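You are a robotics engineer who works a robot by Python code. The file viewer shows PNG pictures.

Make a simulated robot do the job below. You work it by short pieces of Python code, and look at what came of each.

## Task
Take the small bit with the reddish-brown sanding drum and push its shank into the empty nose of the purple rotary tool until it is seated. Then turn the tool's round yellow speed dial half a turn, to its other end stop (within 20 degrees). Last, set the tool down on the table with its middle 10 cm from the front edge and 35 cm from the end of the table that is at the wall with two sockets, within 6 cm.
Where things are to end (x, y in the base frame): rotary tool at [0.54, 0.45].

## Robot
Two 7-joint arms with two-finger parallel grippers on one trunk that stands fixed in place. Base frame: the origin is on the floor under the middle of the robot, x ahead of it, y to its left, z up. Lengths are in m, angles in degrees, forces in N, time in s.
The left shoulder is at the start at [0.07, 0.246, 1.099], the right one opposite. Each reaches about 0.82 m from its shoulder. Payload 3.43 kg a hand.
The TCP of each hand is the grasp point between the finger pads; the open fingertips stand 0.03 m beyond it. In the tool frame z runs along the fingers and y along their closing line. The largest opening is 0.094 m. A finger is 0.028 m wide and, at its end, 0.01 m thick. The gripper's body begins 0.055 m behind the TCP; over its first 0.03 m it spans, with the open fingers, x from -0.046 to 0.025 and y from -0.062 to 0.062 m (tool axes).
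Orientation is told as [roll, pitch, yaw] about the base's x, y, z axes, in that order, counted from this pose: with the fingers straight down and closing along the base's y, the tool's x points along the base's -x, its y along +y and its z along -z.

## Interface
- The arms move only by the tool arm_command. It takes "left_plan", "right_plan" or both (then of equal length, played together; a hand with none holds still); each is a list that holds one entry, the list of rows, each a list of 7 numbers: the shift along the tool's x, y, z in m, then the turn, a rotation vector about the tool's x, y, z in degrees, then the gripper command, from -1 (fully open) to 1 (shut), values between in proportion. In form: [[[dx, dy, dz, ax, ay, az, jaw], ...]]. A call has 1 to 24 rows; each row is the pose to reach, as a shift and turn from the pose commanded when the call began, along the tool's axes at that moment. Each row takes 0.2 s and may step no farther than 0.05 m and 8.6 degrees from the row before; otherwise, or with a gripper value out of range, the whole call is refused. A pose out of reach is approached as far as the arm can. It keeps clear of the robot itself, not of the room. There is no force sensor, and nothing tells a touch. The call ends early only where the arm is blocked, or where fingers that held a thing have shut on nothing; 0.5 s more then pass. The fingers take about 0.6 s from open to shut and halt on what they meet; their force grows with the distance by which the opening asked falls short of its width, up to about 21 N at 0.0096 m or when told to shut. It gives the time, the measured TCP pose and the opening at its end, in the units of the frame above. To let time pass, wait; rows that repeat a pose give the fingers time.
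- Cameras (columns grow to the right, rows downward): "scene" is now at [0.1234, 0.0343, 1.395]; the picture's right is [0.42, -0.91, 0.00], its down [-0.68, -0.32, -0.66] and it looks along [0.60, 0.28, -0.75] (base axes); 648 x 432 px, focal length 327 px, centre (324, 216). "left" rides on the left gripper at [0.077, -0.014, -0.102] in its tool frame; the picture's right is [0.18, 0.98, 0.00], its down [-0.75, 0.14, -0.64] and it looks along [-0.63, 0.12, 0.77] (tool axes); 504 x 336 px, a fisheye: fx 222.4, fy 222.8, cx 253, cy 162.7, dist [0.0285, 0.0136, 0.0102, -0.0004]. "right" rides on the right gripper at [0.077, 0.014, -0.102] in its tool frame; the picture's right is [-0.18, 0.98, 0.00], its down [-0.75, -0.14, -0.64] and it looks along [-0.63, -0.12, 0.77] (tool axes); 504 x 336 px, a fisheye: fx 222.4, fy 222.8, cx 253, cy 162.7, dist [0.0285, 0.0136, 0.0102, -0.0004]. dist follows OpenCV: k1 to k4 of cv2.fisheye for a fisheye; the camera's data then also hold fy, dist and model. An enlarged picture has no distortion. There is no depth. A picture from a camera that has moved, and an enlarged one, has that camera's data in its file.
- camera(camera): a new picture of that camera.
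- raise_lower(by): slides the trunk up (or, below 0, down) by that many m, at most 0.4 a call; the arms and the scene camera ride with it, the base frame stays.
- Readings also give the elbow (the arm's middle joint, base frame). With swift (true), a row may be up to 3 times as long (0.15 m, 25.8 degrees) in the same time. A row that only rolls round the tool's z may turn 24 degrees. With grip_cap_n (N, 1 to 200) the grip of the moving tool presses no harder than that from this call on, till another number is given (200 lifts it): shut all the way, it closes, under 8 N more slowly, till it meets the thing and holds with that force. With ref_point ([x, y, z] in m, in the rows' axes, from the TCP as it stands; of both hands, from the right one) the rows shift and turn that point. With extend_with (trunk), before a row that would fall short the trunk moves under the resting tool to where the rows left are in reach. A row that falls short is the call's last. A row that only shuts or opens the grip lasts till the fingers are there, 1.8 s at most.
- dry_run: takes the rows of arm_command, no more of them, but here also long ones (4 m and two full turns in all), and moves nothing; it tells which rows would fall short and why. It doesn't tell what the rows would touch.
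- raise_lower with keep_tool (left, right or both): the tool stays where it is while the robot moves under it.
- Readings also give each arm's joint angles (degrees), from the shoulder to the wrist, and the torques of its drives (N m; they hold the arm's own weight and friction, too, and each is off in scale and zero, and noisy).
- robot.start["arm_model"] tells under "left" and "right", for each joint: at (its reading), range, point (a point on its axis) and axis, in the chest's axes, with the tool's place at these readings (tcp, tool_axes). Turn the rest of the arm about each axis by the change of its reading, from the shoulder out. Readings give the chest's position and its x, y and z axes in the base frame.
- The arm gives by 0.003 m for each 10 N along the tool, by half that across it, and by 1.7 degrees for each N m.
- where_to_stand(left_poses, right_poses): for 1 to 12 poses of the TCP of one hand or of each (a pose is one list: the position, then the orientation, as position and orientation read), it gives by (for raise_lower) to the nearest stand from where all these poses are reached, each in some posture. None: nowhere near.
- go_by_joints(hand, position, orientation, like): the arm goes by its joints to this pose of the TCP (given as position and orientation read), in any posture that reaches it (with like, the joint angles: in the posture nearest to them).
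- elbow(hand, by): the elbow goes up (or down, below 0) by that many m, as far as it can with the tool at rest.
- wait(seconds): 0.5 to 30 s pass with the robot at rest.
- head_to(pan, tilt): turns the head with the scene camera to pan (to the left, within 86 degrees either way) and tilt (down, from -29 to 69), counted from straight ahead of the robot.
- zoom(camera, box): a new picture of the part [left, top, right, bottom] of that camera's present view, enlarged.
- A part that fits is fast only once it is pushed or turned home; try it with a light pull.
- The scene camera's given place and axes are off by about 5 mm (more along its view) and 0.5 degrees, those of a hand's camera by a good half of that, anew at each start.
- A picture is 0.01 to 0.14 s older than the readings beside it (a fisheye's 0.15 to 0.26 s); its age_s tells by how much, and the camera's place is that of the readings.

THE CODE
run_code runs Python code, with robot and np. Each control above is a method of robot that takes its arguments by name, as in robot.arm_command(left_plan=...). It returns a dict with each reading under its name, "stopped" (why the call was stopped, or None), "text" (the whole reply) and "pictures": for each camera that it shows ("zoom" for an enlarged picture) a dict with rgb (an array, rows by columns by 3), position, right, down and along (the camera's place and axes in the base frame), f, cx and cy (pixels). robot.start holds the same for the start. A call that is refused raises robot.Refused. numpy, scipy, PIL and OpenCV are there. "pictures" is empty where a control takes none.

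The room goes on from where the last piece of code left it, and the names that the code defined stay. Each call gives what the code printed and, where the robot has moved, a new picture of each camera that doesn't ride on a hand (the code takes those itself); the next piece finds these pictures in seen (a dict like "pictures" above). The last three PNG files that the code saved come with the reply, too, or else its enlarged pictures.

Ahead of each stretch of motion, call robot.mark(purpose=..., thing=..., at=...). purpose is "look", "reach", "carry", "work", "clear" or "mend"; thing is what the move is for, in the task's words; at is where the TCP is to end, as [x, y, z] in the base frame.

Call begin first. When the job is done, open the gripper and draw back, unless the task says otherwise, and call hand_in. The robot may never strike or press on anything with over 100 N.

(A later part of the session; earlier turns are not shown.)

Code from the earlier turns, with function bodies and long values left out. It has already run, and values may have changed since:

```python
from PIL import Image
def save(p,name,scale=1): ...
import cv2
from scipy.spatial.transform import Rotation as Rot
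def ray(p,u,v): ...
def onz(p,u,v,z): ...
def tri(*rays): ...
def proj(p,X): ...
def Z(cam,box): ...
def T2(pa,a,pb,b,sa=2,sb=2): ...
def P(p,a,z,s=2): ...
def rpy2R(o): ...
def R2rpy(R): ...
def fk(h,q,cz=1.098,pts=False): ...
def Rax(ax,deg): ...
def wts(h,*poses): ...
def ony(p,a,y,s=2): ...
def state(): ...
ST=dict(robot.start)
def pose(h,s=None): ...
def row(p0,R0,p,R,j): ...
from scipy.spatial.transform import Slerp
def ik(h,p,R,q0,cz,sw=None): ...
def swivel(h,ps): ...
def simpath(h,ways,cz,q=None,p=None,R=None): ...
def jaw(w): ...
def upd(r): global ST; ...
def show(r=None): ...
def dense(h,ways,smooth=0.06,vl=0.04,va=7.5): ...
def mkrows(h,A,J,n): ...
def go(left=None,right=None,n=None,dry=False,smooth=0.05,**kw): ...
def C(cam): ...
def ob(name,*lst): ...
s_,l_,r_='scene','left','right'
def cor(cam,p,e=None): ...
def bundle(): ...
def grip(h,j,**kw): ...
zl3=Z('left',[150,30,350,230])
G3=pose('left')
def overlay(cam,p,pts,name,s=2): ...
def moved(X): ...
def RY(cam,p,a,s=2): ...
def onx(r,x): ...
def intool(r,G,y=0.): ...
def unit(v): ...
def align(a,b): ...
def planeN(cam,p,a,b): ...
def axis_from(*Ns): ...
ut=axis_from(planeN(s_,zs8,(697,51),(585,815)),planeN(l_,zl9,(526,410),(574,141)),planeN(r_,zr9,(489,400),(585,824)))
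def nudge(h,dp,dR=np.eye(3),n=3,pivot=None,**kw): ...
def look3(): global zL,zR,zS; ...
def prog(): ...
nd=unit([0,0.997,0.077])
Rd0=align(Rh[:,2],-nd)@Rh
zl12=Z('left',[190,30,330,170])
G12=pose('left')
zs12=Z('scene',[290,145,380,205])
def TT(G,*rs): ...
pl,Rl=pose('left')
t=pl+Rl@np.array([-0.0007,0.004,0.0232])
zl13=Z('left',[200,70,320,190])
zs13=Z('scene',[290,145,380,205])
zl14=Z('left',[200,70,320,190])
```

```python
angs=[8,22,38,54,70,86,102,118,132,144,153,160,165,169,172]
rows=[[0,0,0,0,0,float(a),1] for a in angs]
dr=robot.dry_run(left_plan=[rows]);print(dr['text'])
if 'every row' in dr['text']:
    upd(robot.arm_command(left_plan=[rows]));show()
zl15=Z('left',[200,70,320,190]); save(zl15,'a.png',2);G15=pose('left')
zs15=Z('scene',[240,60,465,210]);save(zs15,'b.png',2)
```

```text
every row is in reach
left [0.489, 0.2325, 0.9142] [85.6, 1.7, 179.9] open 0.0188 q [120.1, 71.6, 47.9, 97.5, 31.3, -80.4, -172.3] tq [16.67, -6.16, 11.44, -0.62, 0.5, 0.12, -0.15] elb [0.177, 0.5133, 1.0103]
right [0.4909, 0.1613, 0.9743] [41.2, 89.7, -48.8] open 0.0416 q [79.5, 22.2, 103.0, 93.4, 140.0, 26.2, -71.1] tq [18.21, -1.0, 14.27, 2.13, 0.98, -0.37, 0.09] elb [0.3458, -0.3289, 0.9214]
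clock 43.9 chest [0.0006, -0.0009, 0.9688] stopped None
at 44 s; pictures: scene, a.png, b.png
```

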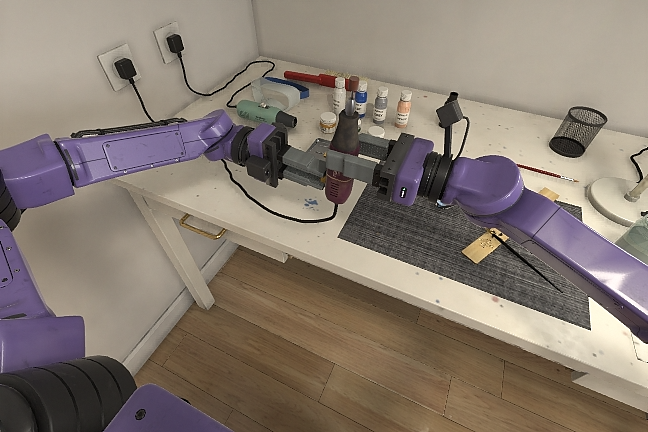

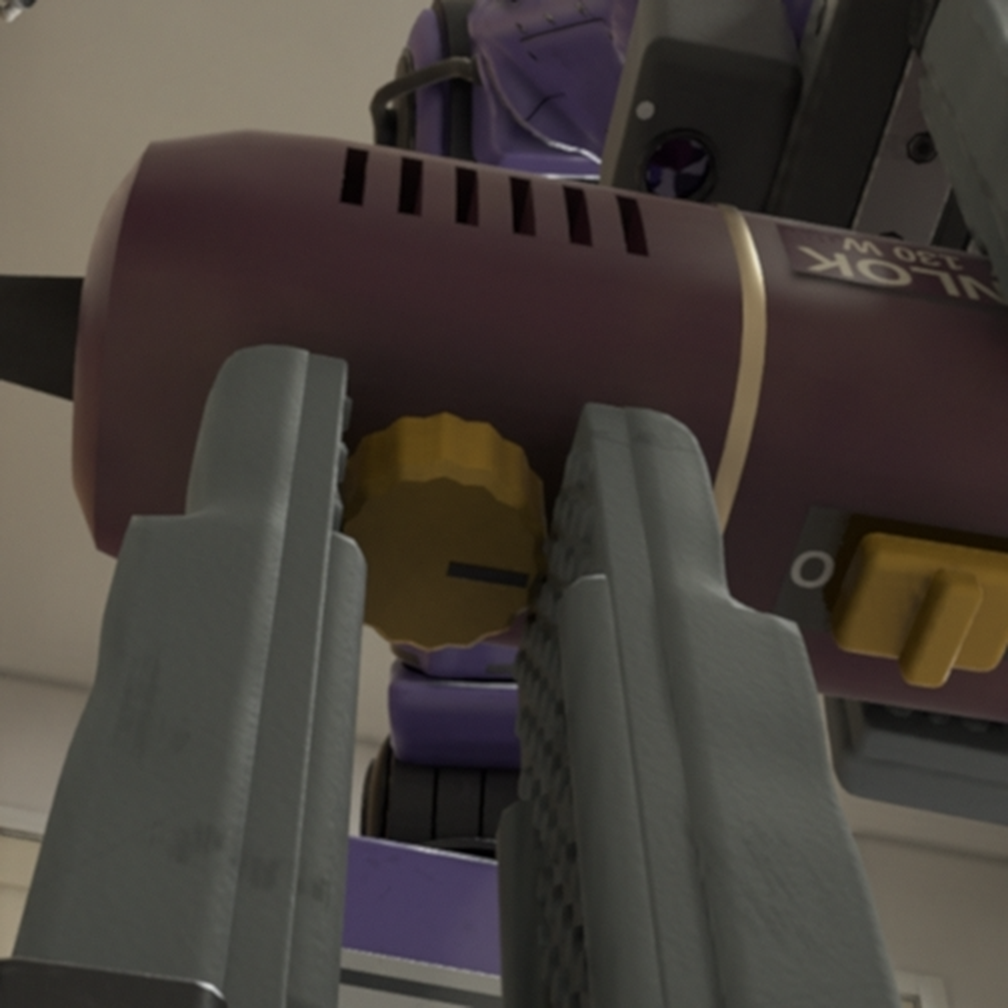

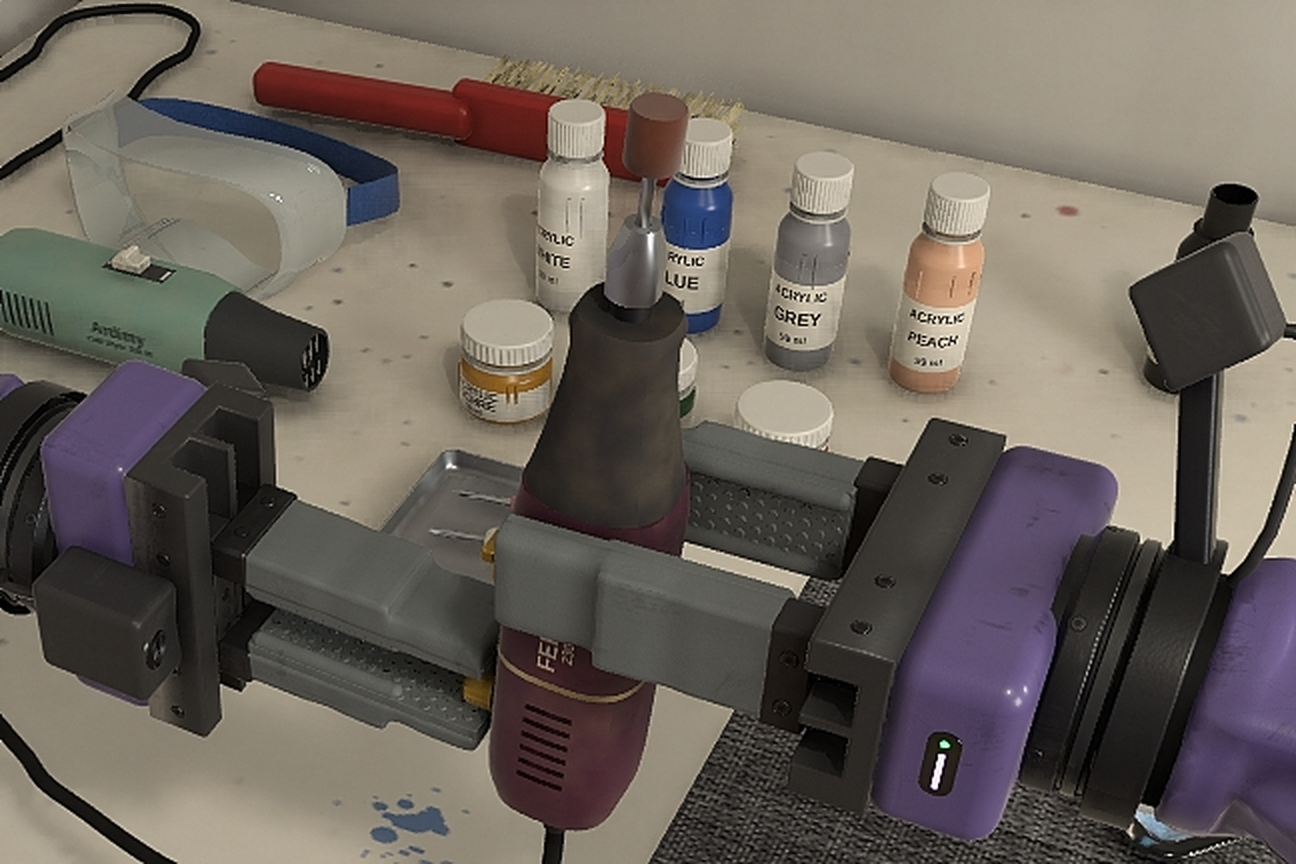

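```python
pl,Rl=pose('left')
dial=pl+Rl[:,2]*0.0228+np.array([0.001,0,0]);print(dial)
gt=dial+0.029*ut-(0.031-0.018)*nd
robot.mark(purpose='clear',thing='speed dial',at=[float(x) for x in pl+0.018*nd])
grip('left',jaw(.030),grip_cap_n=200)
zl16=Z('left',[200,70,320,190]); save(zl16,'a.png',2)
pl,Rl=pose('left')
SL=Slerp([0,1],Rot.from_matrix([Rl,Rd0]));M=lambda s:SL([s]).as_matrix()[0]
wl=[(pl+0.019*nd,M(.2),jaw(.030)),(pl+0.02*nd+0.012*ut,M(.6),jaw(.045)),(gt+0.05*nd,Rd0,jaw(.066)),(gt,Rd0,None,3)]
go(left=wl,dry=True)
robot.mark(purpose='reach',thing='rotary tool',at=[float(x) for x in gt])
go(left=wl,smooth=0.03)
print(gt)
zl17=Z('left',[150,30,350,230]); save(zl17,'b.png',2)
zs17=Z('scene',[240,60,465,210]);save(zs17,'c.png',2)
```

```text
[0.49   0.2098 0.9125]
left [0.49, 0.2322, 0.9142] [85.1, 2.1, 179.9] open 0.03 q [120.3, 71.7, 47.9, 97.7, 30.9, -80.2, -172.5] tq [18.49, -6.23, 12.04, -0.73, 0.9, 0.1, -0.13] elb [0.1767, 0.5148, 1.0064]
right [0.4905, 0.1611, 0.975] [48.7, 90.0, -41.3] open 0.0416 q [79.3, 22.1, 103.2, 93.4, 140.1, 26.2, -71.1] tq [17.9, -0.14, 12.75, 1.86, 0.74, -0.45, 0.08] elb [0.344, -0.3256, 0.9229]
clock 44.4 chest [0.0006, -0.0011, 0.9688] stopped None
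18 every row is in reach
left [0.491, 0.1965, 0.9408] [0.8, -85.9, -90.6] open 0.0648 q [131.7, 65.2, 36.8, 101.3, 38.4, -75.1, -85.5] tq [18.28, -8.04, 11.75, -1.5, 0.81, 0.12, -0.13] elb [0.1859, 0.5025, 1.0435]
right [0.4906, 0.161, 0.9748] [40.7, 89.9, -49.3] open 0.0416 q [79.4, 22.1, 103.2, 93.4, 140.1, 26.2, -71.1] tq [18.11, -0.16, 13.13, 1.92, 0.72, -0.43, 0.02] elb [0.344, -0.3256, 0.9229]
clock 48.4 chest [0.0006, -0.0011, 0.9688] stopped None
[0.49   0.1946 0.9404]
at 48 s; pictures: scene, a.png, b.png, c.png
```

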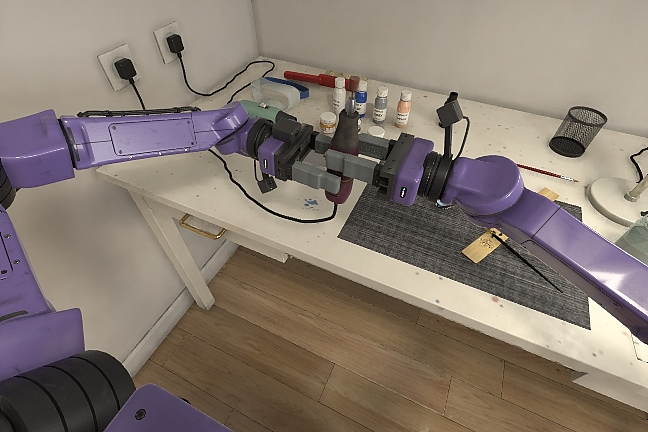

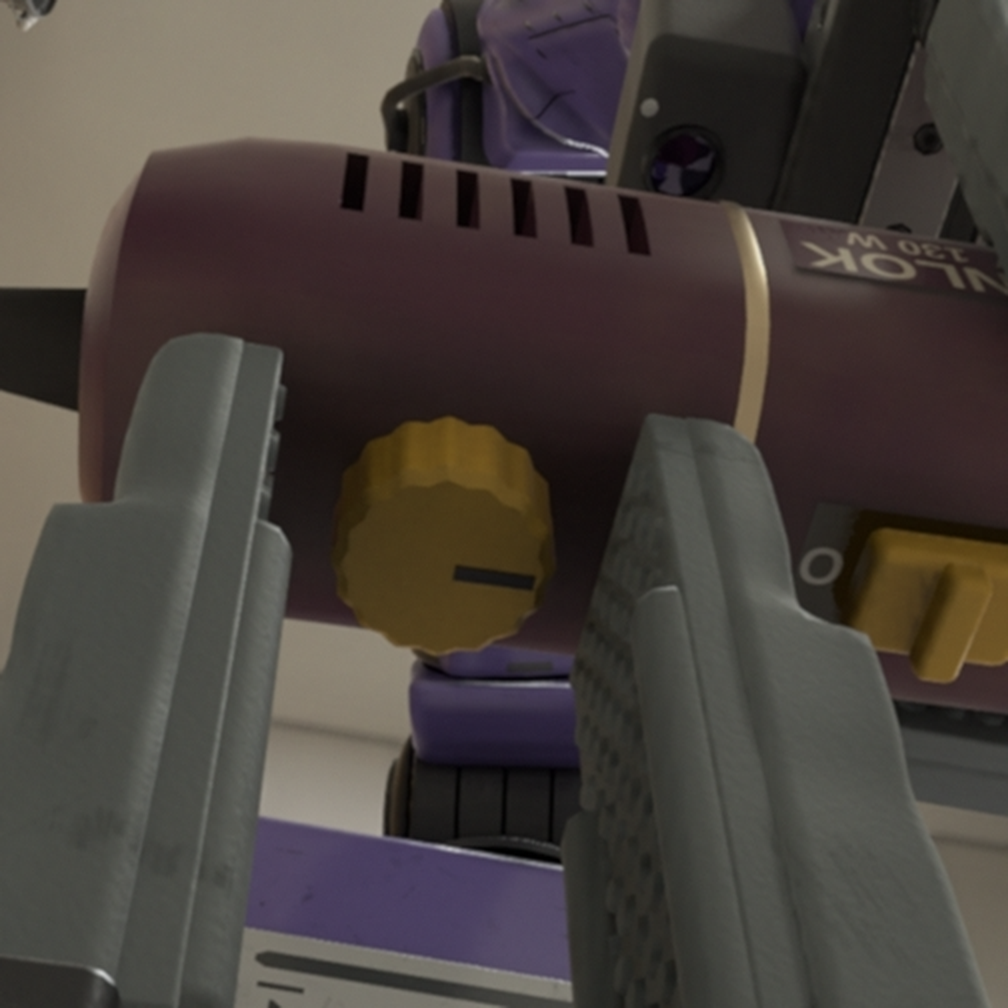

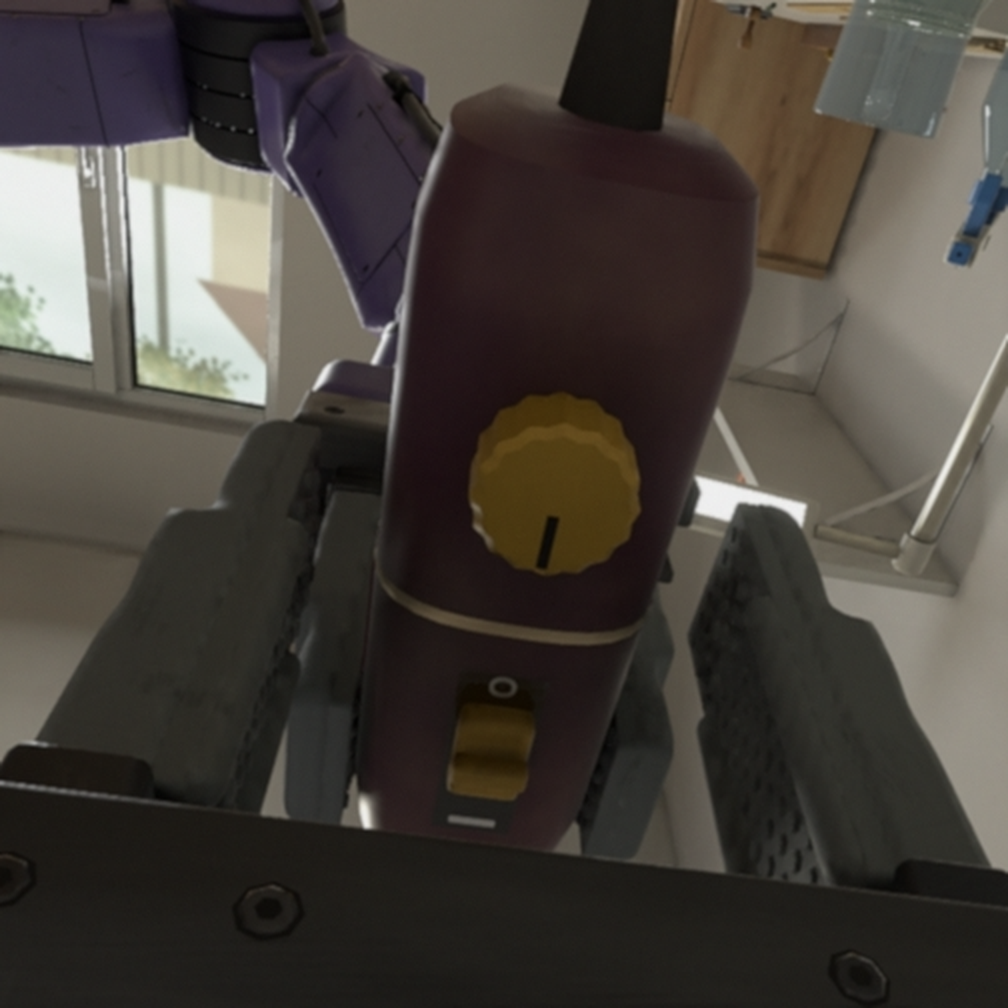

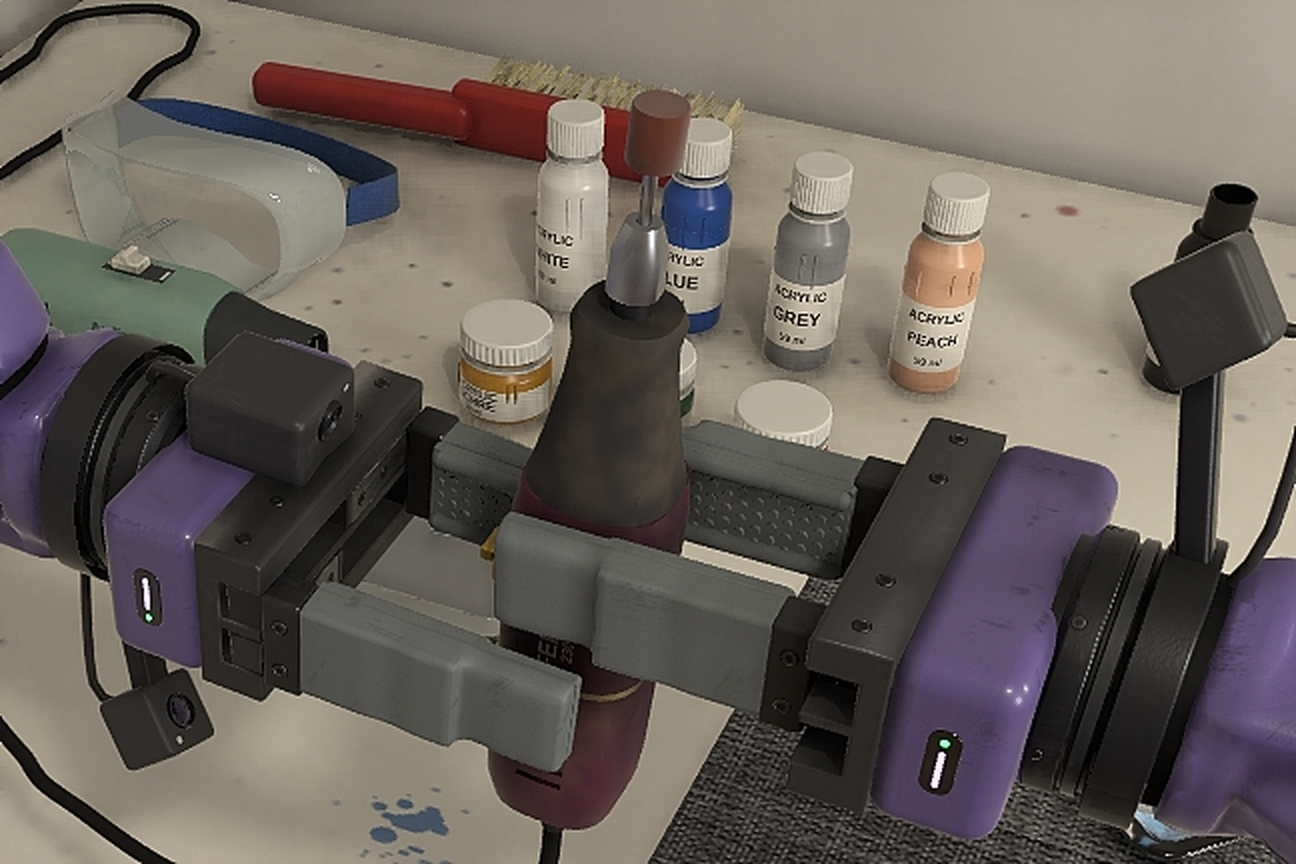

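```python
grip('left',1)
zl18=Z('left',[150,30,350,230]); save(zl18,'a.png',2);G18=pose('left')
S1=cor(s_,seen['scene'])
print([onz(S1,u_,v_,.754).round(3) for u_,v_ in [(160,127),(175,135),(205,146),(222,162),(232,180),(250,198),(275,213),(310,222)]])
def ropesim(init,ends,dirs,seg=0.02):
    c=np.array(init);s=np.r_[0,np.cumsum(np.linalg.norm(np.diff(c,axis=0),axis=1))];n=int(s[-1]/seg);t=np.linspace(0,s[-1],n+1);L=t[1]
    X=np.stack([np.interp(t,s,c[:,i]) for i in range(3)],1);V=np.zeros_like(X);dt=0.01;p0=X[0].copy()
    for e in ends:
        Xo=X.copy();V[:,2]-=9.8*dt;X=X+V*dt*0.95
        for it in range(40):
            X[0]=p0;X[-1]=e
            for k in (0,1):
                i=np.arange(k,n,2);d=X[i+1]-X[i];l=np.linalg.norm(d,axis=1)[:,None];cc=.5*(l-L)*d/l;X[i]+=cc;X[i+1]-=cc
            d=X[2:]-X[:-2];l=np.linalg.norm(d,axis=1)[:,None];cc=.2*np.minimum(l-1.85*L,0)*d/l;X[:-2]+=cc;X[2:]-=cc
            pen=np.maximum(.754-X[:,2],0);X[:,2]+=pen;m=X[:,:2]-Xo[:,:2];ml=np.linalg.norm(m,axis=1)+1e-12;X[:,:2]-=m*np.minimum(1,.7*pen/ml)[:,None]
        V=(X-Xo)/dt
    return X,s[-1]
init=[[.618,.78,.897],[.615,.76,.82],[.60,.70,.76],[.60,.62,.754],[.58,.53,.754],[.545,.45,.754],[.52,.35,.76],[.50,.25,.78],[.49,.19,.82],[.49,.185,.857]]
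Rdn=rpy2R([0,0,-90])
def Rt(a): return Rax([1,0,0],-a)@Rdn
pl,Rl=pose('left')
cands={'direct':[(pl+[0,.06,0],Rl),([.54,.472,.86],Rdn),([.54,.472,.792],Rdn)],
'arc':[(pl+[0,.06,0.01],Rl),([.49,.30,1.12],Rt(65)),([.51,.46,1.10],Rt(25)),([.53,.56,.98],Rdn),([.54,.56,.88],Rdn),([.54,.472,.83],Rdn),([.54,.472,.792],Rdn)],
'arc2':[(pl+[0,.06,0.01],Rl),([.49,.32,1.16],Rt(60)),([.51,.47,1.12],Rt(20)),([.54,.472,.86],Rdn),([.54,.472,.792],Rdn)],
'arc3':[(pl+[0,.06,0.01],Rl),([.47,.29,1.2],Rt(70)),([.48,.46,1.17],Rt(25)),([.52,.57,1.0],Rdn),([.54,.56,.88],Rdn),([.54,.472,.83],Rdn),([.54,.472,.792],Rdn)]}
def trycands(cands):
    im=np.full((620,400*len(cands),3),255,np.uint8)
    for k,(nm,w) in enumerate(cands.items()):
        A,_,T=dense('left',w,0.04);Rs=Rot.from_quat(A[:,3:]);ends=A[:,:3]+Rs.apply([.088,0,.02]);wr=A[:,:3]+Rs.apply([0,0,-.19])
        X,L=ropesim(init,np.r_[[ends[0]]*40,ends,[ends[-1]]*30],None)
        print(nm,'rows',round(T,1),'L',round(L,3),'min y',X[:,1].min().round(3),'reach',np.linalg.norm(wr-[.07,.246,.969],axis=1).max().round(3))
        f=lambda x,y:(int(400*k+(x-.4)*1000),int((.82-y)*1000))
        cv2.rectangle(im,f(.518,.33),f(.562,.537),(150,0,150),1);cv2.line(im,f(.44,.2),f(.44,.8),(0,0,255))
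        cv2.polylines(im,[np.array([f(*x[:2]) for x in X])],False,(0,0,0),3)
    Image.fromarray(im).save('b.png')
trycands(cands)
```

```text
left [0.4906, 0.1965, 0.9407] [1.2, -85.9, -91.2] open 0.0413 q [131.7, 65.2, 36.8, 101.3, 38.4, -75.2, -85.5] tq [17.62, -7.37, 11.16, -2.68, 0.91, 0.37, -0.03] elb [0.1859, 0.5025, 1.0435]
right [0.4907, 0.1608, 0.9729] [52.0, 90.0, -38.0] open 0.0416 q [79.4, 22.1, 103.1, 93.4, 140.0, 26.1, -71.1] tq [18.17, -1.3, 13.26, 2.95, 0.87, -0.16, 0.02] elb [0.344, -0.3256, 0.9229]
clock 49.4 chest [0.0006, -0.0011, 0.9688] stopped None
[array([0.65 , 0.789, 0.754]), array([0.637, 0.723, 0.754]), array([0.632, 0.617, 0.754]), array([0.597, 0.536, 0.754]), array([0.552, 0.474, 0.754]), array([0.519, 0.402, 0.754]), array([0.504, 0.328, 0.754]), array([0.513, 0.25 , 0.754])]
direct rows 14.7 L 0.743 min y 0.389 reach 0.527
arc rows 21.2 L 0.743 min y 0.486 reach 0.606
arc2 rows 20.6 L 0.743 min y 0.495 reach 0.614
arc3 rows 25.5 L 0.743 min y 0.518 reach 0.622
at 49 s; pictures: scene, a.png, b.png
```

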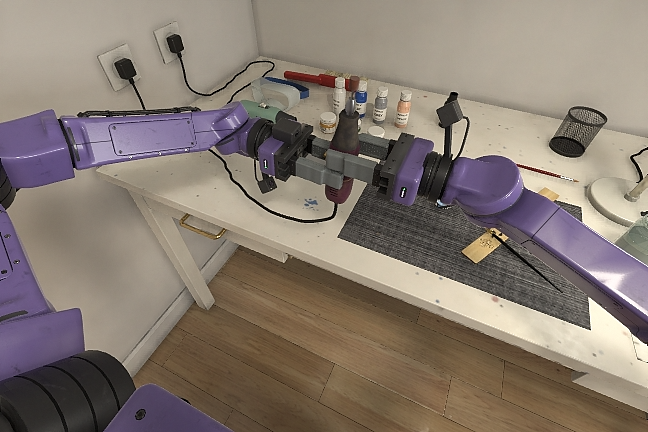

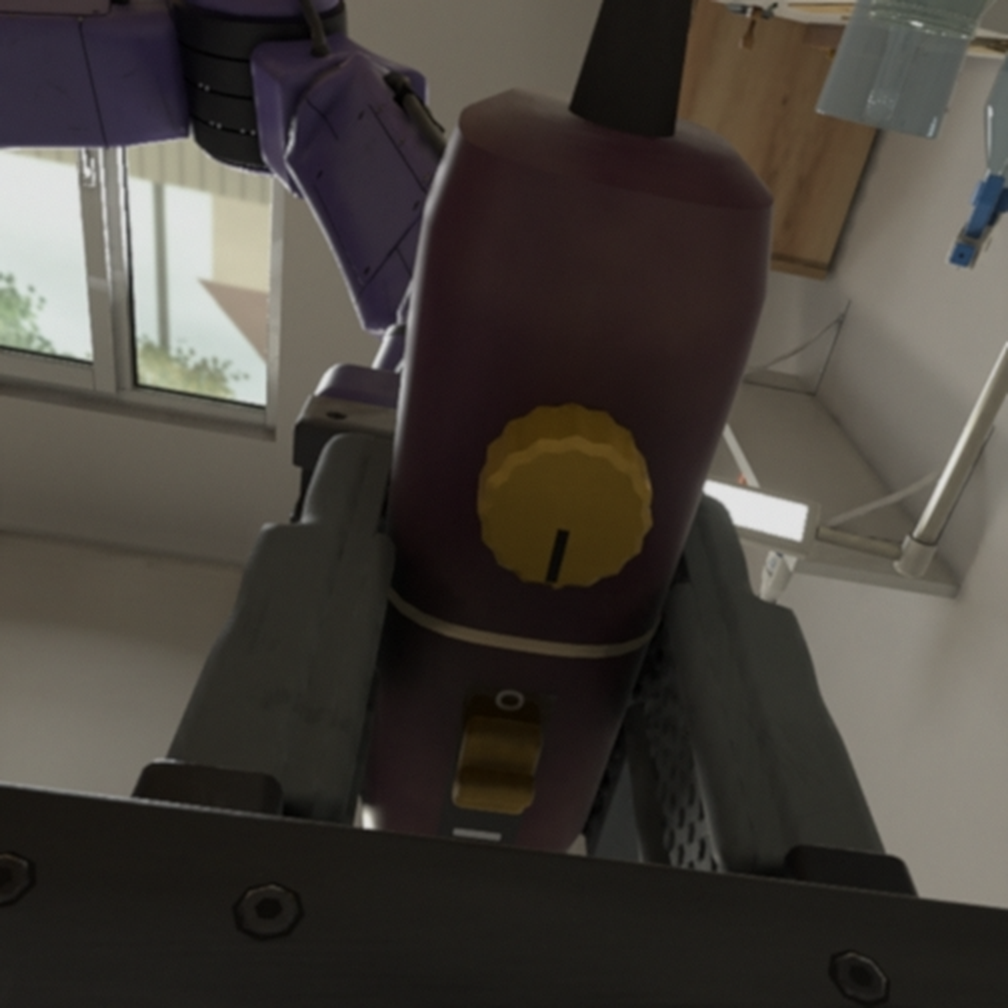

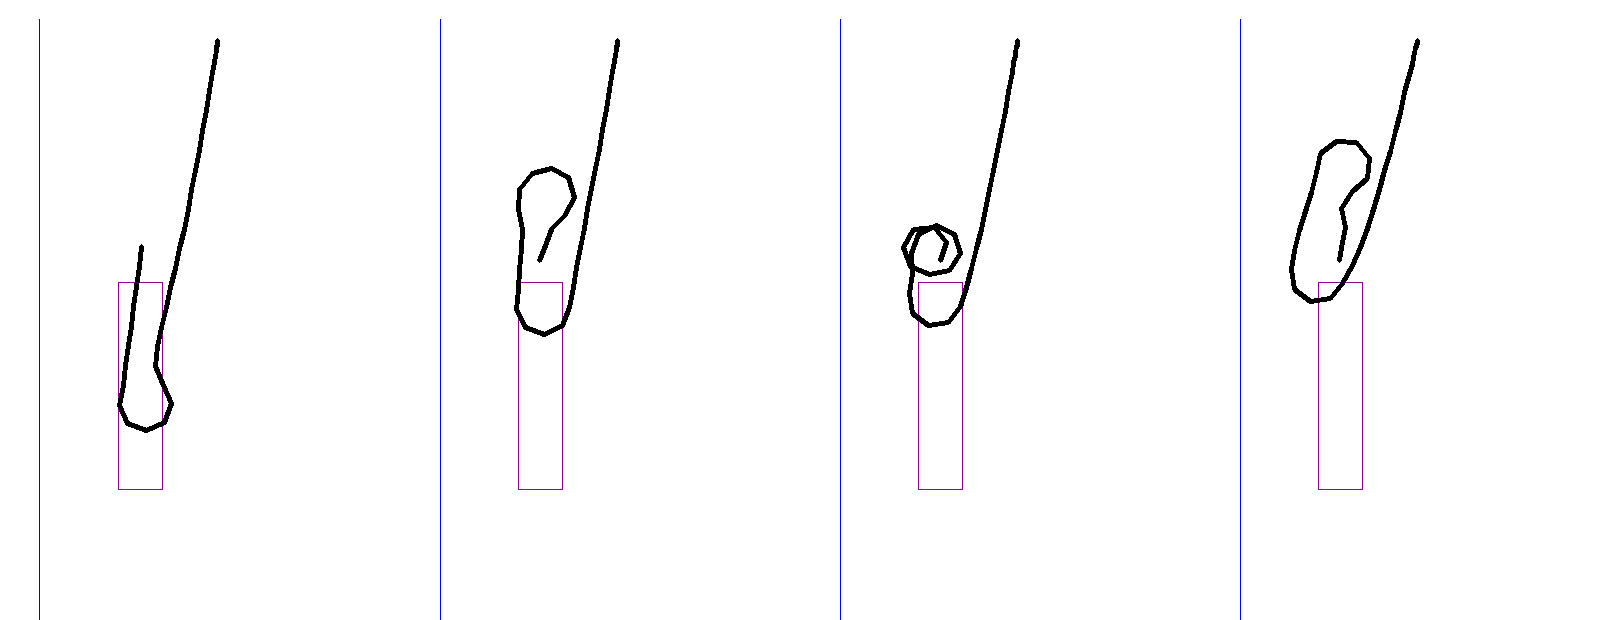

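```python
init=[[.618,.78,.897],[.615,.775,.80],[.62,.72,.757],[.63,.617,.754],[.597,.536,.754],[.552,.474,.754],[.519,.402,.754],[.495,.32,.765],[.49,.24,.78],[.49,.19,.81],[.49,.185,.857]]
def Rt(a,b=0): return Rax([0,1,0],-b)@Rax([1,0,0],-a)@Rdn
fin=[([.537,.472,.83],Rdn),([.537,.472,.792],Rdn)]
cands={
'a':[(pl+[0,.06,0.01],Rl),([.55,.31,1.12],Rt(55,8)),([.60,.45,1.08],Rt(15,15)),([.56,.53,.93],Rt(0,5))]+fin,
'b':[(pl+[0,.06,0.01],Rl),([.56,.31,1.15],Rt(55,10)),([.64,.44,1.12],Rt(15,28)),([.58,.53,.96],Rt(0,10))]+fin,
'c':[(pl+[0,.06,0.01],Rl),([.56,.30,1.10],Rt(55,8)),([.65,.42,1.07],Rt(15,25)),([.61,.52,.97],Rt(0,15))]+fin,
'd':[(pl+[0,.06,0.01],Rl),([.54,.30,1.18],Rt(60,10)),([.61,.46,1.17],Rt(20,30)),([.57,.54,.98],Rt(0,10))]+fin}
trycands(cands)
```

```text
a rows 19.9 L 0.787 min y 0.46 reach 0.613
b rows 22.3 L 0.787 min y 0.474 reach 0.623
c rows 20.3 L 0.787 min y 0.454 reach 0.608
d rows 23.8 L 0.787 min y 0.494 reach 0.634
at 49 s; pictures: b.png
```

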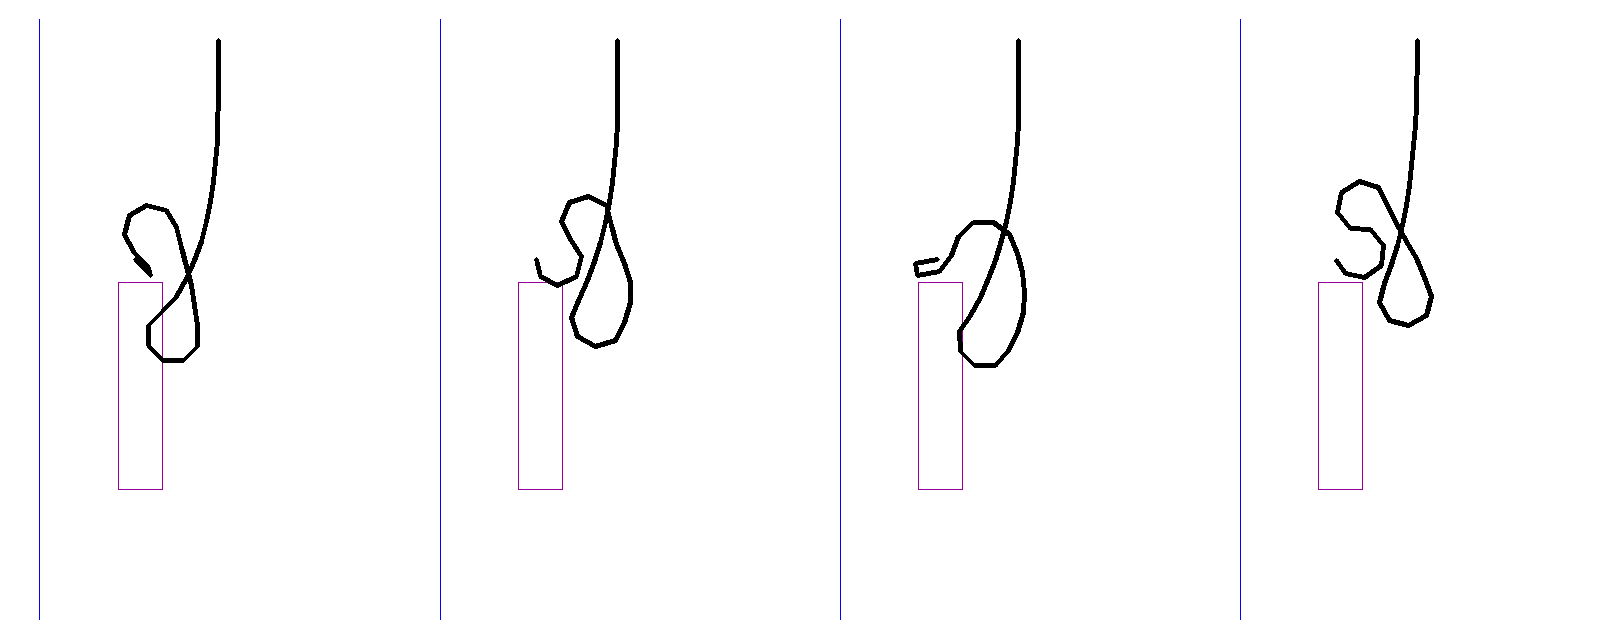

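```python
arc=[(pl+[0,.055,0.01],Rl,None,2),([.60,.29,1.13],Rax([0,0,1],8)@Rt(58,18)),([.63,.44,1.115],Rt(15,30)),([.57,.545,.94],Rt(0,8))]
arc2=[(pl+[0,.055,0.01],Rl,None,2),([.58,.29,1.14],Rax([0,0,1],8)@Rt(58,15)),([.615,.44,1.125],Rt(18,28)),([.56,.55,.92],Rt(0,6))]
trycands({'e':arc+fin,'f':arc2+fin})
pr,Rr=pose('right')
wr=[(pr+[-0.03,-0.07,0],Rr)]
go(left=arc,right=wr,dry=True,smooth=.04);go(left=arc2,right=wr,dry=True,smooth=.04);
```

```text
e rows 23.4 L 0.787 min y 0.47 reach 0.607
f rows 23.4 L 0.787 min y 0.469 reach 0.608
21 every row is in reach
21 every row is in reach
at 49 s; pictures: scene, b.png
```

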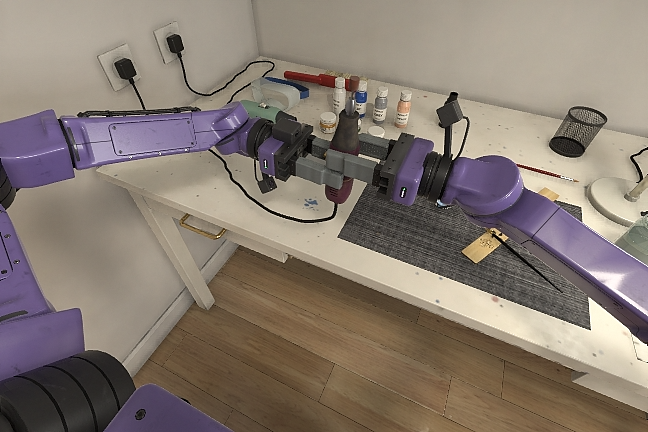

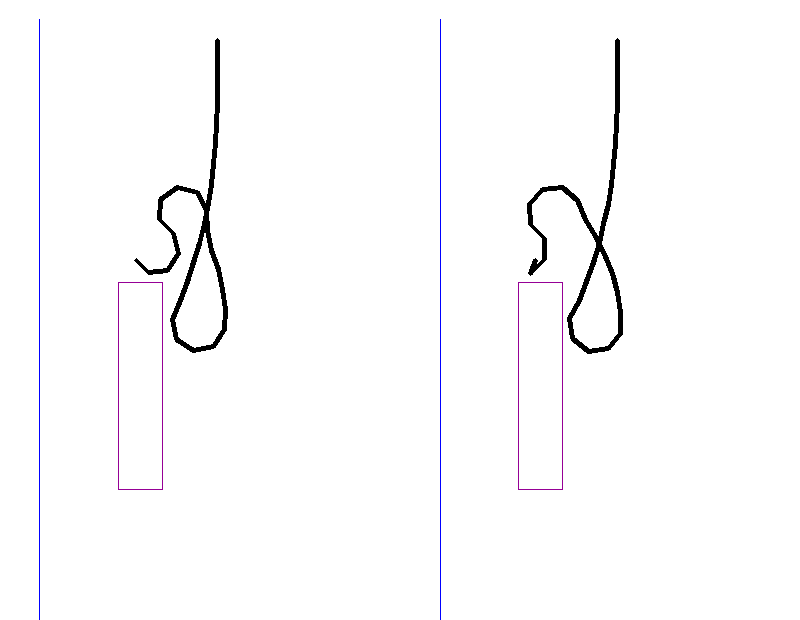

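```python
robot.mark(purpose='clear',thing='rotary tool',at=[float(x) for x in pr+[0,-0.06,0]])
grip('right',jaw(.08))
assert ST['left_opening']>0.038
robot.mark(purpose='carry',thing='rotary tool',at=[0.538,0.472,0.792])
pr,Rr=pose('right')
go(left=arc,right=[(pr+[0,-0.06,0],Rr)],smooth=.04,n=22)
L19=C('left'); save(L19,'a.png',2)
R19=C('right'); save(R19,'b.png',2)
zs19=Z('scene',[90,40,360,220]);save(zs19,'c.png',2)
```

```text
left [0.4903, 0.1963, 0.9403] [0.5, -85.6, -90.7] open 0.0413 q [131.8, 65.1, 36.7, 101.2, 38.1, -75.1, -85.4] tq [21.92, -8.23, 14.67, -1.44, 2.02, 0.16, -0.04] elb [0.1884, 0.5015, 1.0441]
right [0.4899, 0.1609, 0.9751] [54.9, 89.9, -35.2] open 0.0796 q [79.5, 22.1, 103.1, 93.5, 140.1, 26.0, -71.0] tq [16.52, 0.38, 10.36, 1.38, 0.37, -0.26, 0.01] elb [0.345, -0.3284, 0.9255]
clock 50.1 chest [0.0006, -0.0011, 0.9688] stopped None
left [0.569, 0.5447, 0.9371] [7.6, -0.3, -89.8] open 0.0413 q [142.6, 42.7, 12.2, 54.9, -10.1, -95.1, -76.7] tq [25.75, -15.3, 7.84, -7.53, 0.12, 0.06, -0.04] elb [0.2244, 0.4353, 1.1243]
right [0.49, 0.101, 0.9748] [22.3, 89.8, -67.8] open 0.0796 q [76.6, 32.2, 106.6, 100.2, 139.5, 31.0, -72.7] tq [15.88, -0.11, 10.44, 1.59, 0.47, -0.29, -0.01] elb [0.327, -0.3796, 0.9181]
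clock 55.4 chest [0.0007, -0.0008, 0.9688] stopped None
at 55 s; pictures: scene, a.png, b.png, c.png
```

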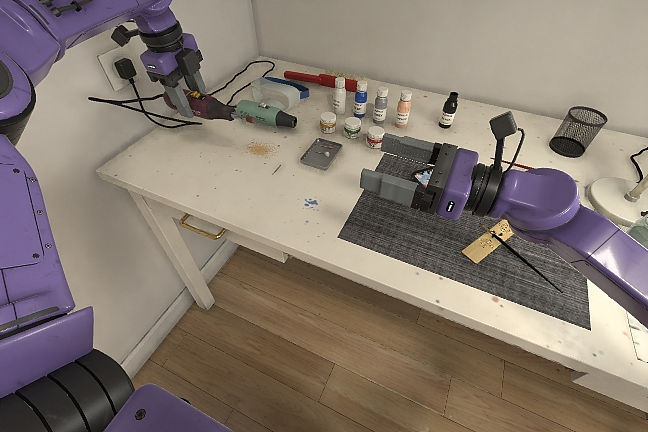

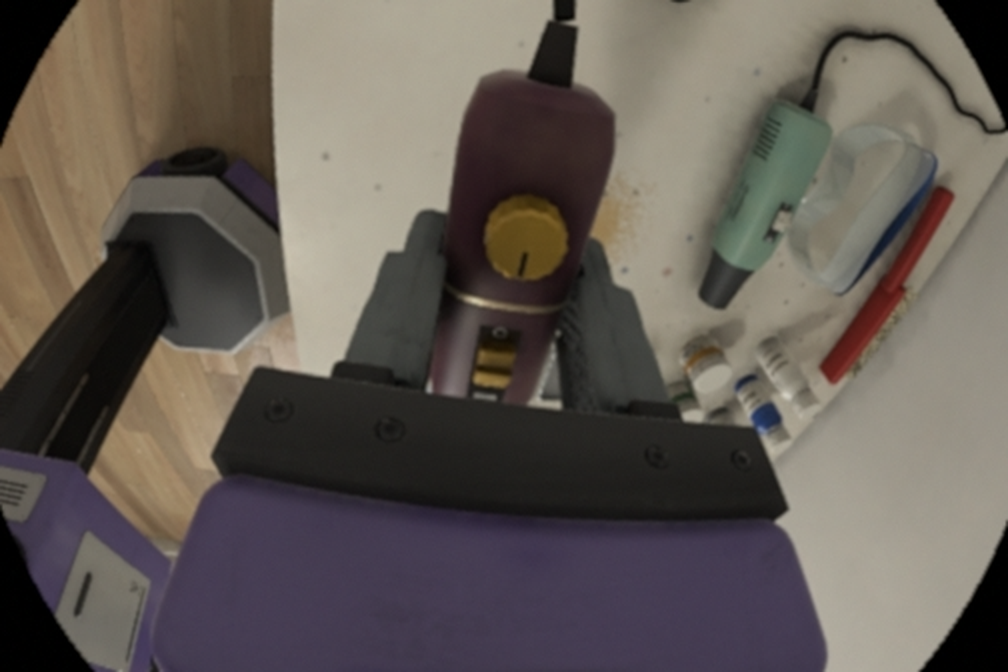

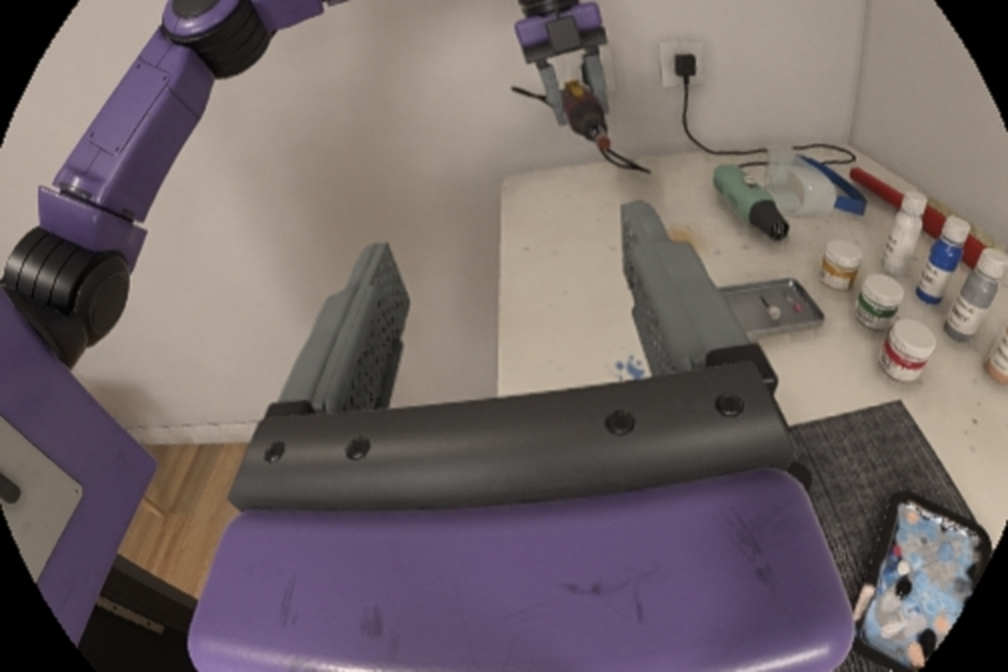

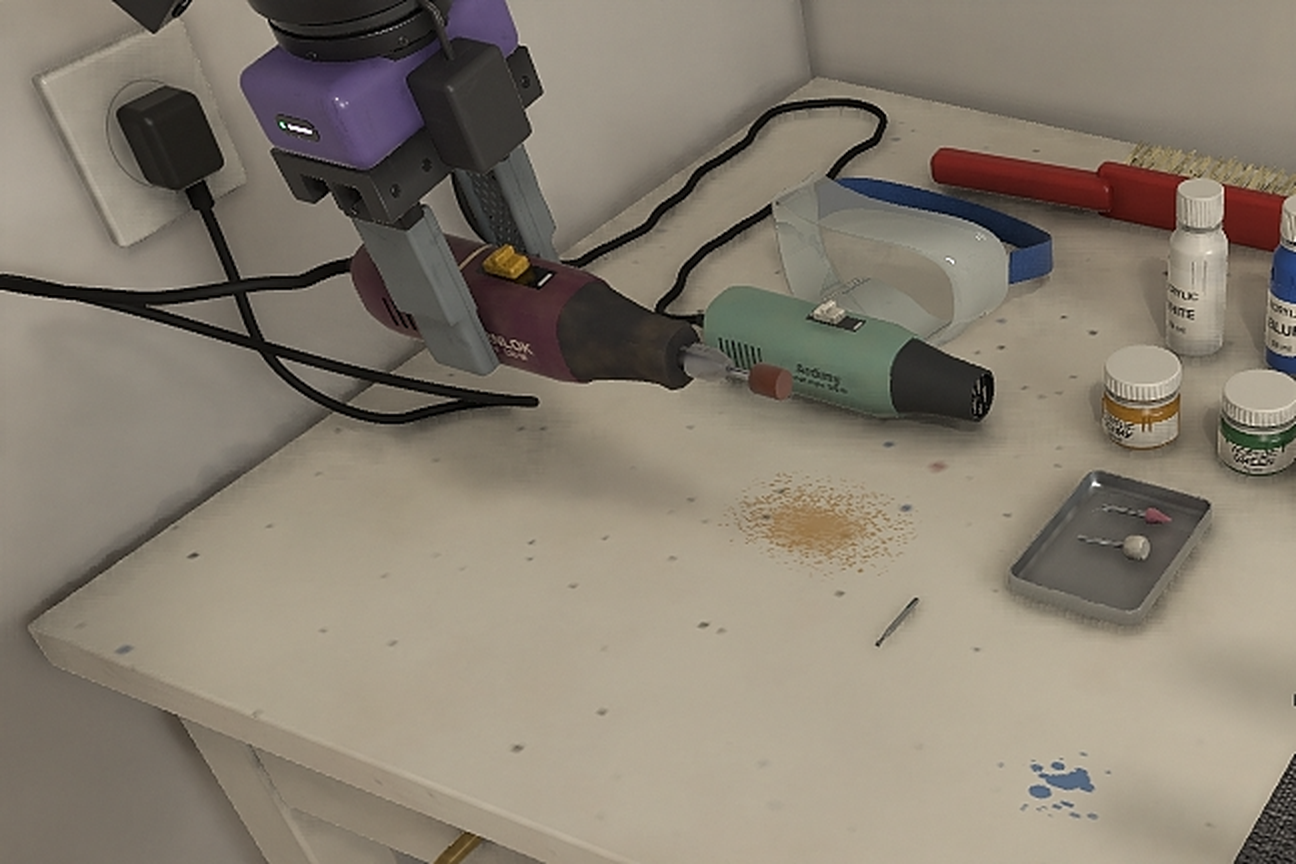

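```python
G19=pose('left')
zr19=Z('right',[270,35,330,95])
print('drum',TT(G19,RY(s_,zs19,(784,384)),RY(r_,R19,(606,147))))
o,d=intool(RY(s_,zs19,(784,384)),G19);print(o+d*(0-o[1])/d[1])
for z_,G,a,b_ in [(zl3,G3,(503,535),(671,535)),(zl18,G18,(482,517),(653,517))]:
    o,d1=intool(RY(l_,z_,a),G);_,d2=intool(RY(l_,z_,b_),G);k=0.0195/np.linalg.norm(d1/d1[2]-d2/d2[2]);print(o+k*(d1/d1[2]+d2/d2[2])/2)
q=cor(s_,zs19);print('corner',P(q,(30,628),.75),'edge',P(q,(600,838),.75),'end',P(q,(300,438),.75))
robot.mark(purpose='carry',thing='rotary tool',at=[0.538,0.474,0.788])
go(left=[([.541,.48,.835],Rdn),([.538,.474,.795],Rdn,None,1.8)],smooth=.08)
zs20=Z('scene',[140,110,320,230]);save(zs20,'a.png',2)
zr20=Z('right',[230,80,330,180]);save(zr20,'b.png',2)
```

```text
drum (array([-0.1459,  0.0023,  0.0195]), [0.0006, 0.0006])
[-0.1482  0.      0.0164]
[ 0.0253  0.0058 -0.0099]
[ 0.0251  0.0031 -0.0099]
corner [0.4428 0.7962 0.75  ] edge [0.4486 0.4449 0.75  ] end [0.6289 0.7983 0.75  ]
left [0.5376, 0.4731, 0.7973] [0.3, 0.1, -89.7] open 0.0413 q [141.0, 42.5, 6.7, 79.5, -21.2, -74.0, -71.5] tq [24.17, -11.12, 8.2, -6.73, -0.11, -0.01, -0.13] elb [0.2293, 0.4371, 1.1169]
right [0.49, 0.1009, 0.9749] [27.7, 89.8, -62.3] open 0.0796 q [76.6, 32.2, 106.6, 100.2, 139.5, 31.0, -72.7] tq [15.35, 0.76, 10.29, 1.58, 0.48, -0.23, -0.04] elb [0.327, -0.3796, 0.9181]
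clock 57.1 chest [0.0007, -0.001, 0.9688] stopped None
at 57 s; pictures: scene, a.png, b.png
```

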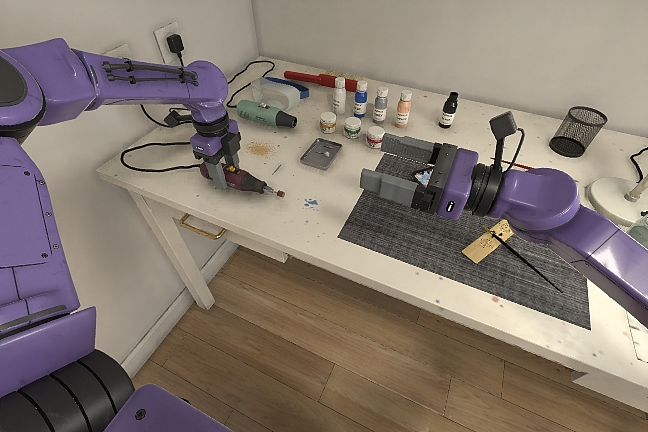

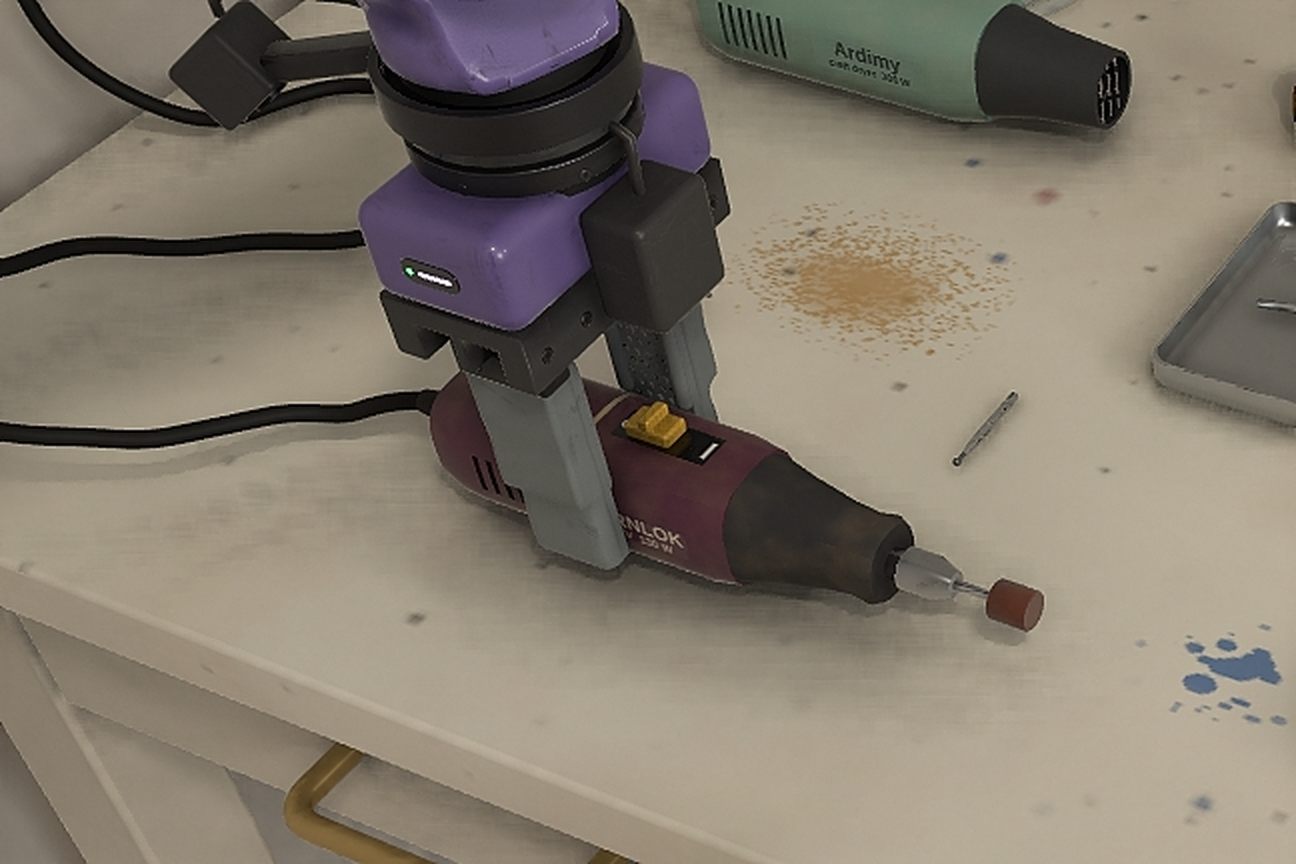

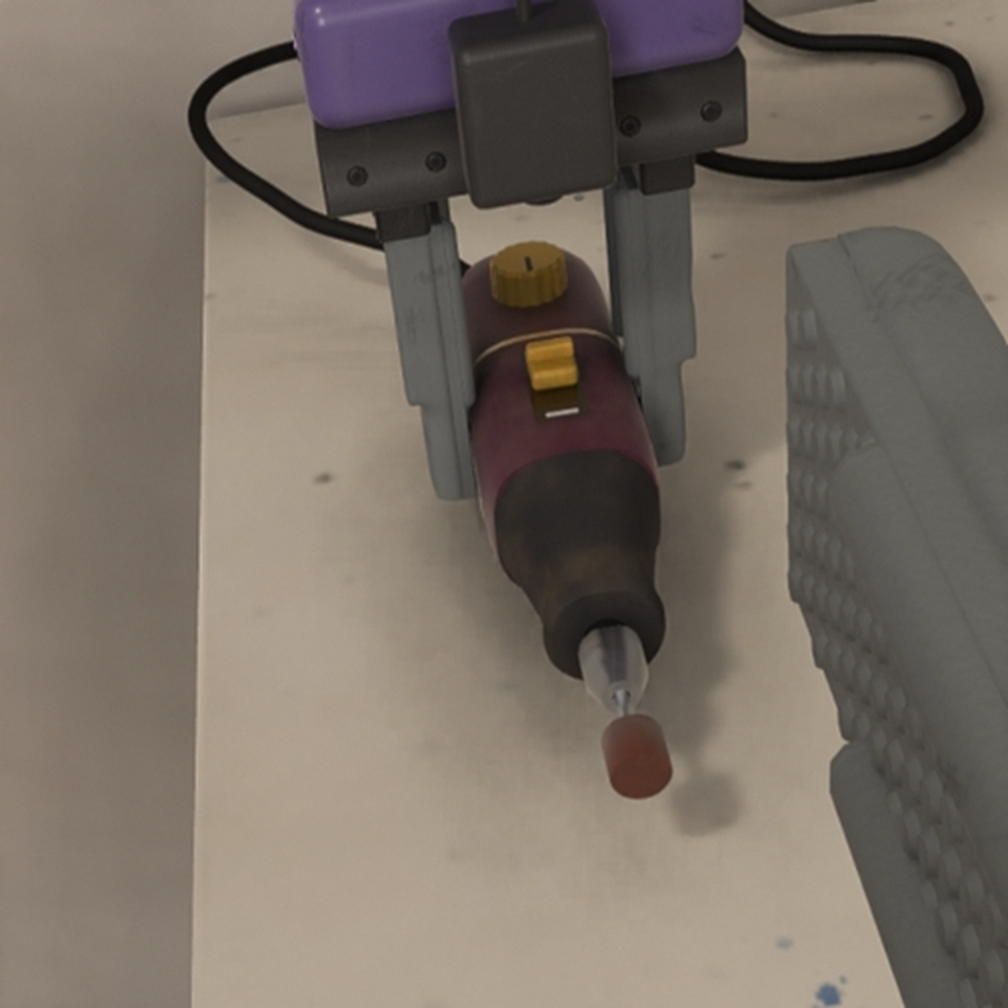

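```python
go(left=[([.541,.474,.7868],Rdn)],n=3)
zs21=Z('scene',[140,110,320,230]);save(zs21,'a.png',2)
```

```text
left [0.5428, 0.4744, 0.7882] [0.0, -0.1, -90.2] open 0.0413 q [138.6, 42.5, 7.7, 77.8, -20.7, -73.9, -72.6] tq [21.6, -9.97, 6.56, -4.75, 0.06, -0.1, -0.03] elb [0.2351, 0.4388, 1.1166]
right [0.4897, 0.1011, 0.9754] [52.3, 89.9, -37.8] open 0.0796 q [76.6, 32.2, 106.6, 100.2, 139.5, 31.0, -72.8] tq [15.1, 0.25, 10.27, 1.49, 0.46, -0.27, -0.09] elb [0.327, -0.3796, 0.9181]
clock 58.0 chest [-0.0009, 0.001, 0.9692] stopped None
at 58 s; pictures: scene, a.png
```

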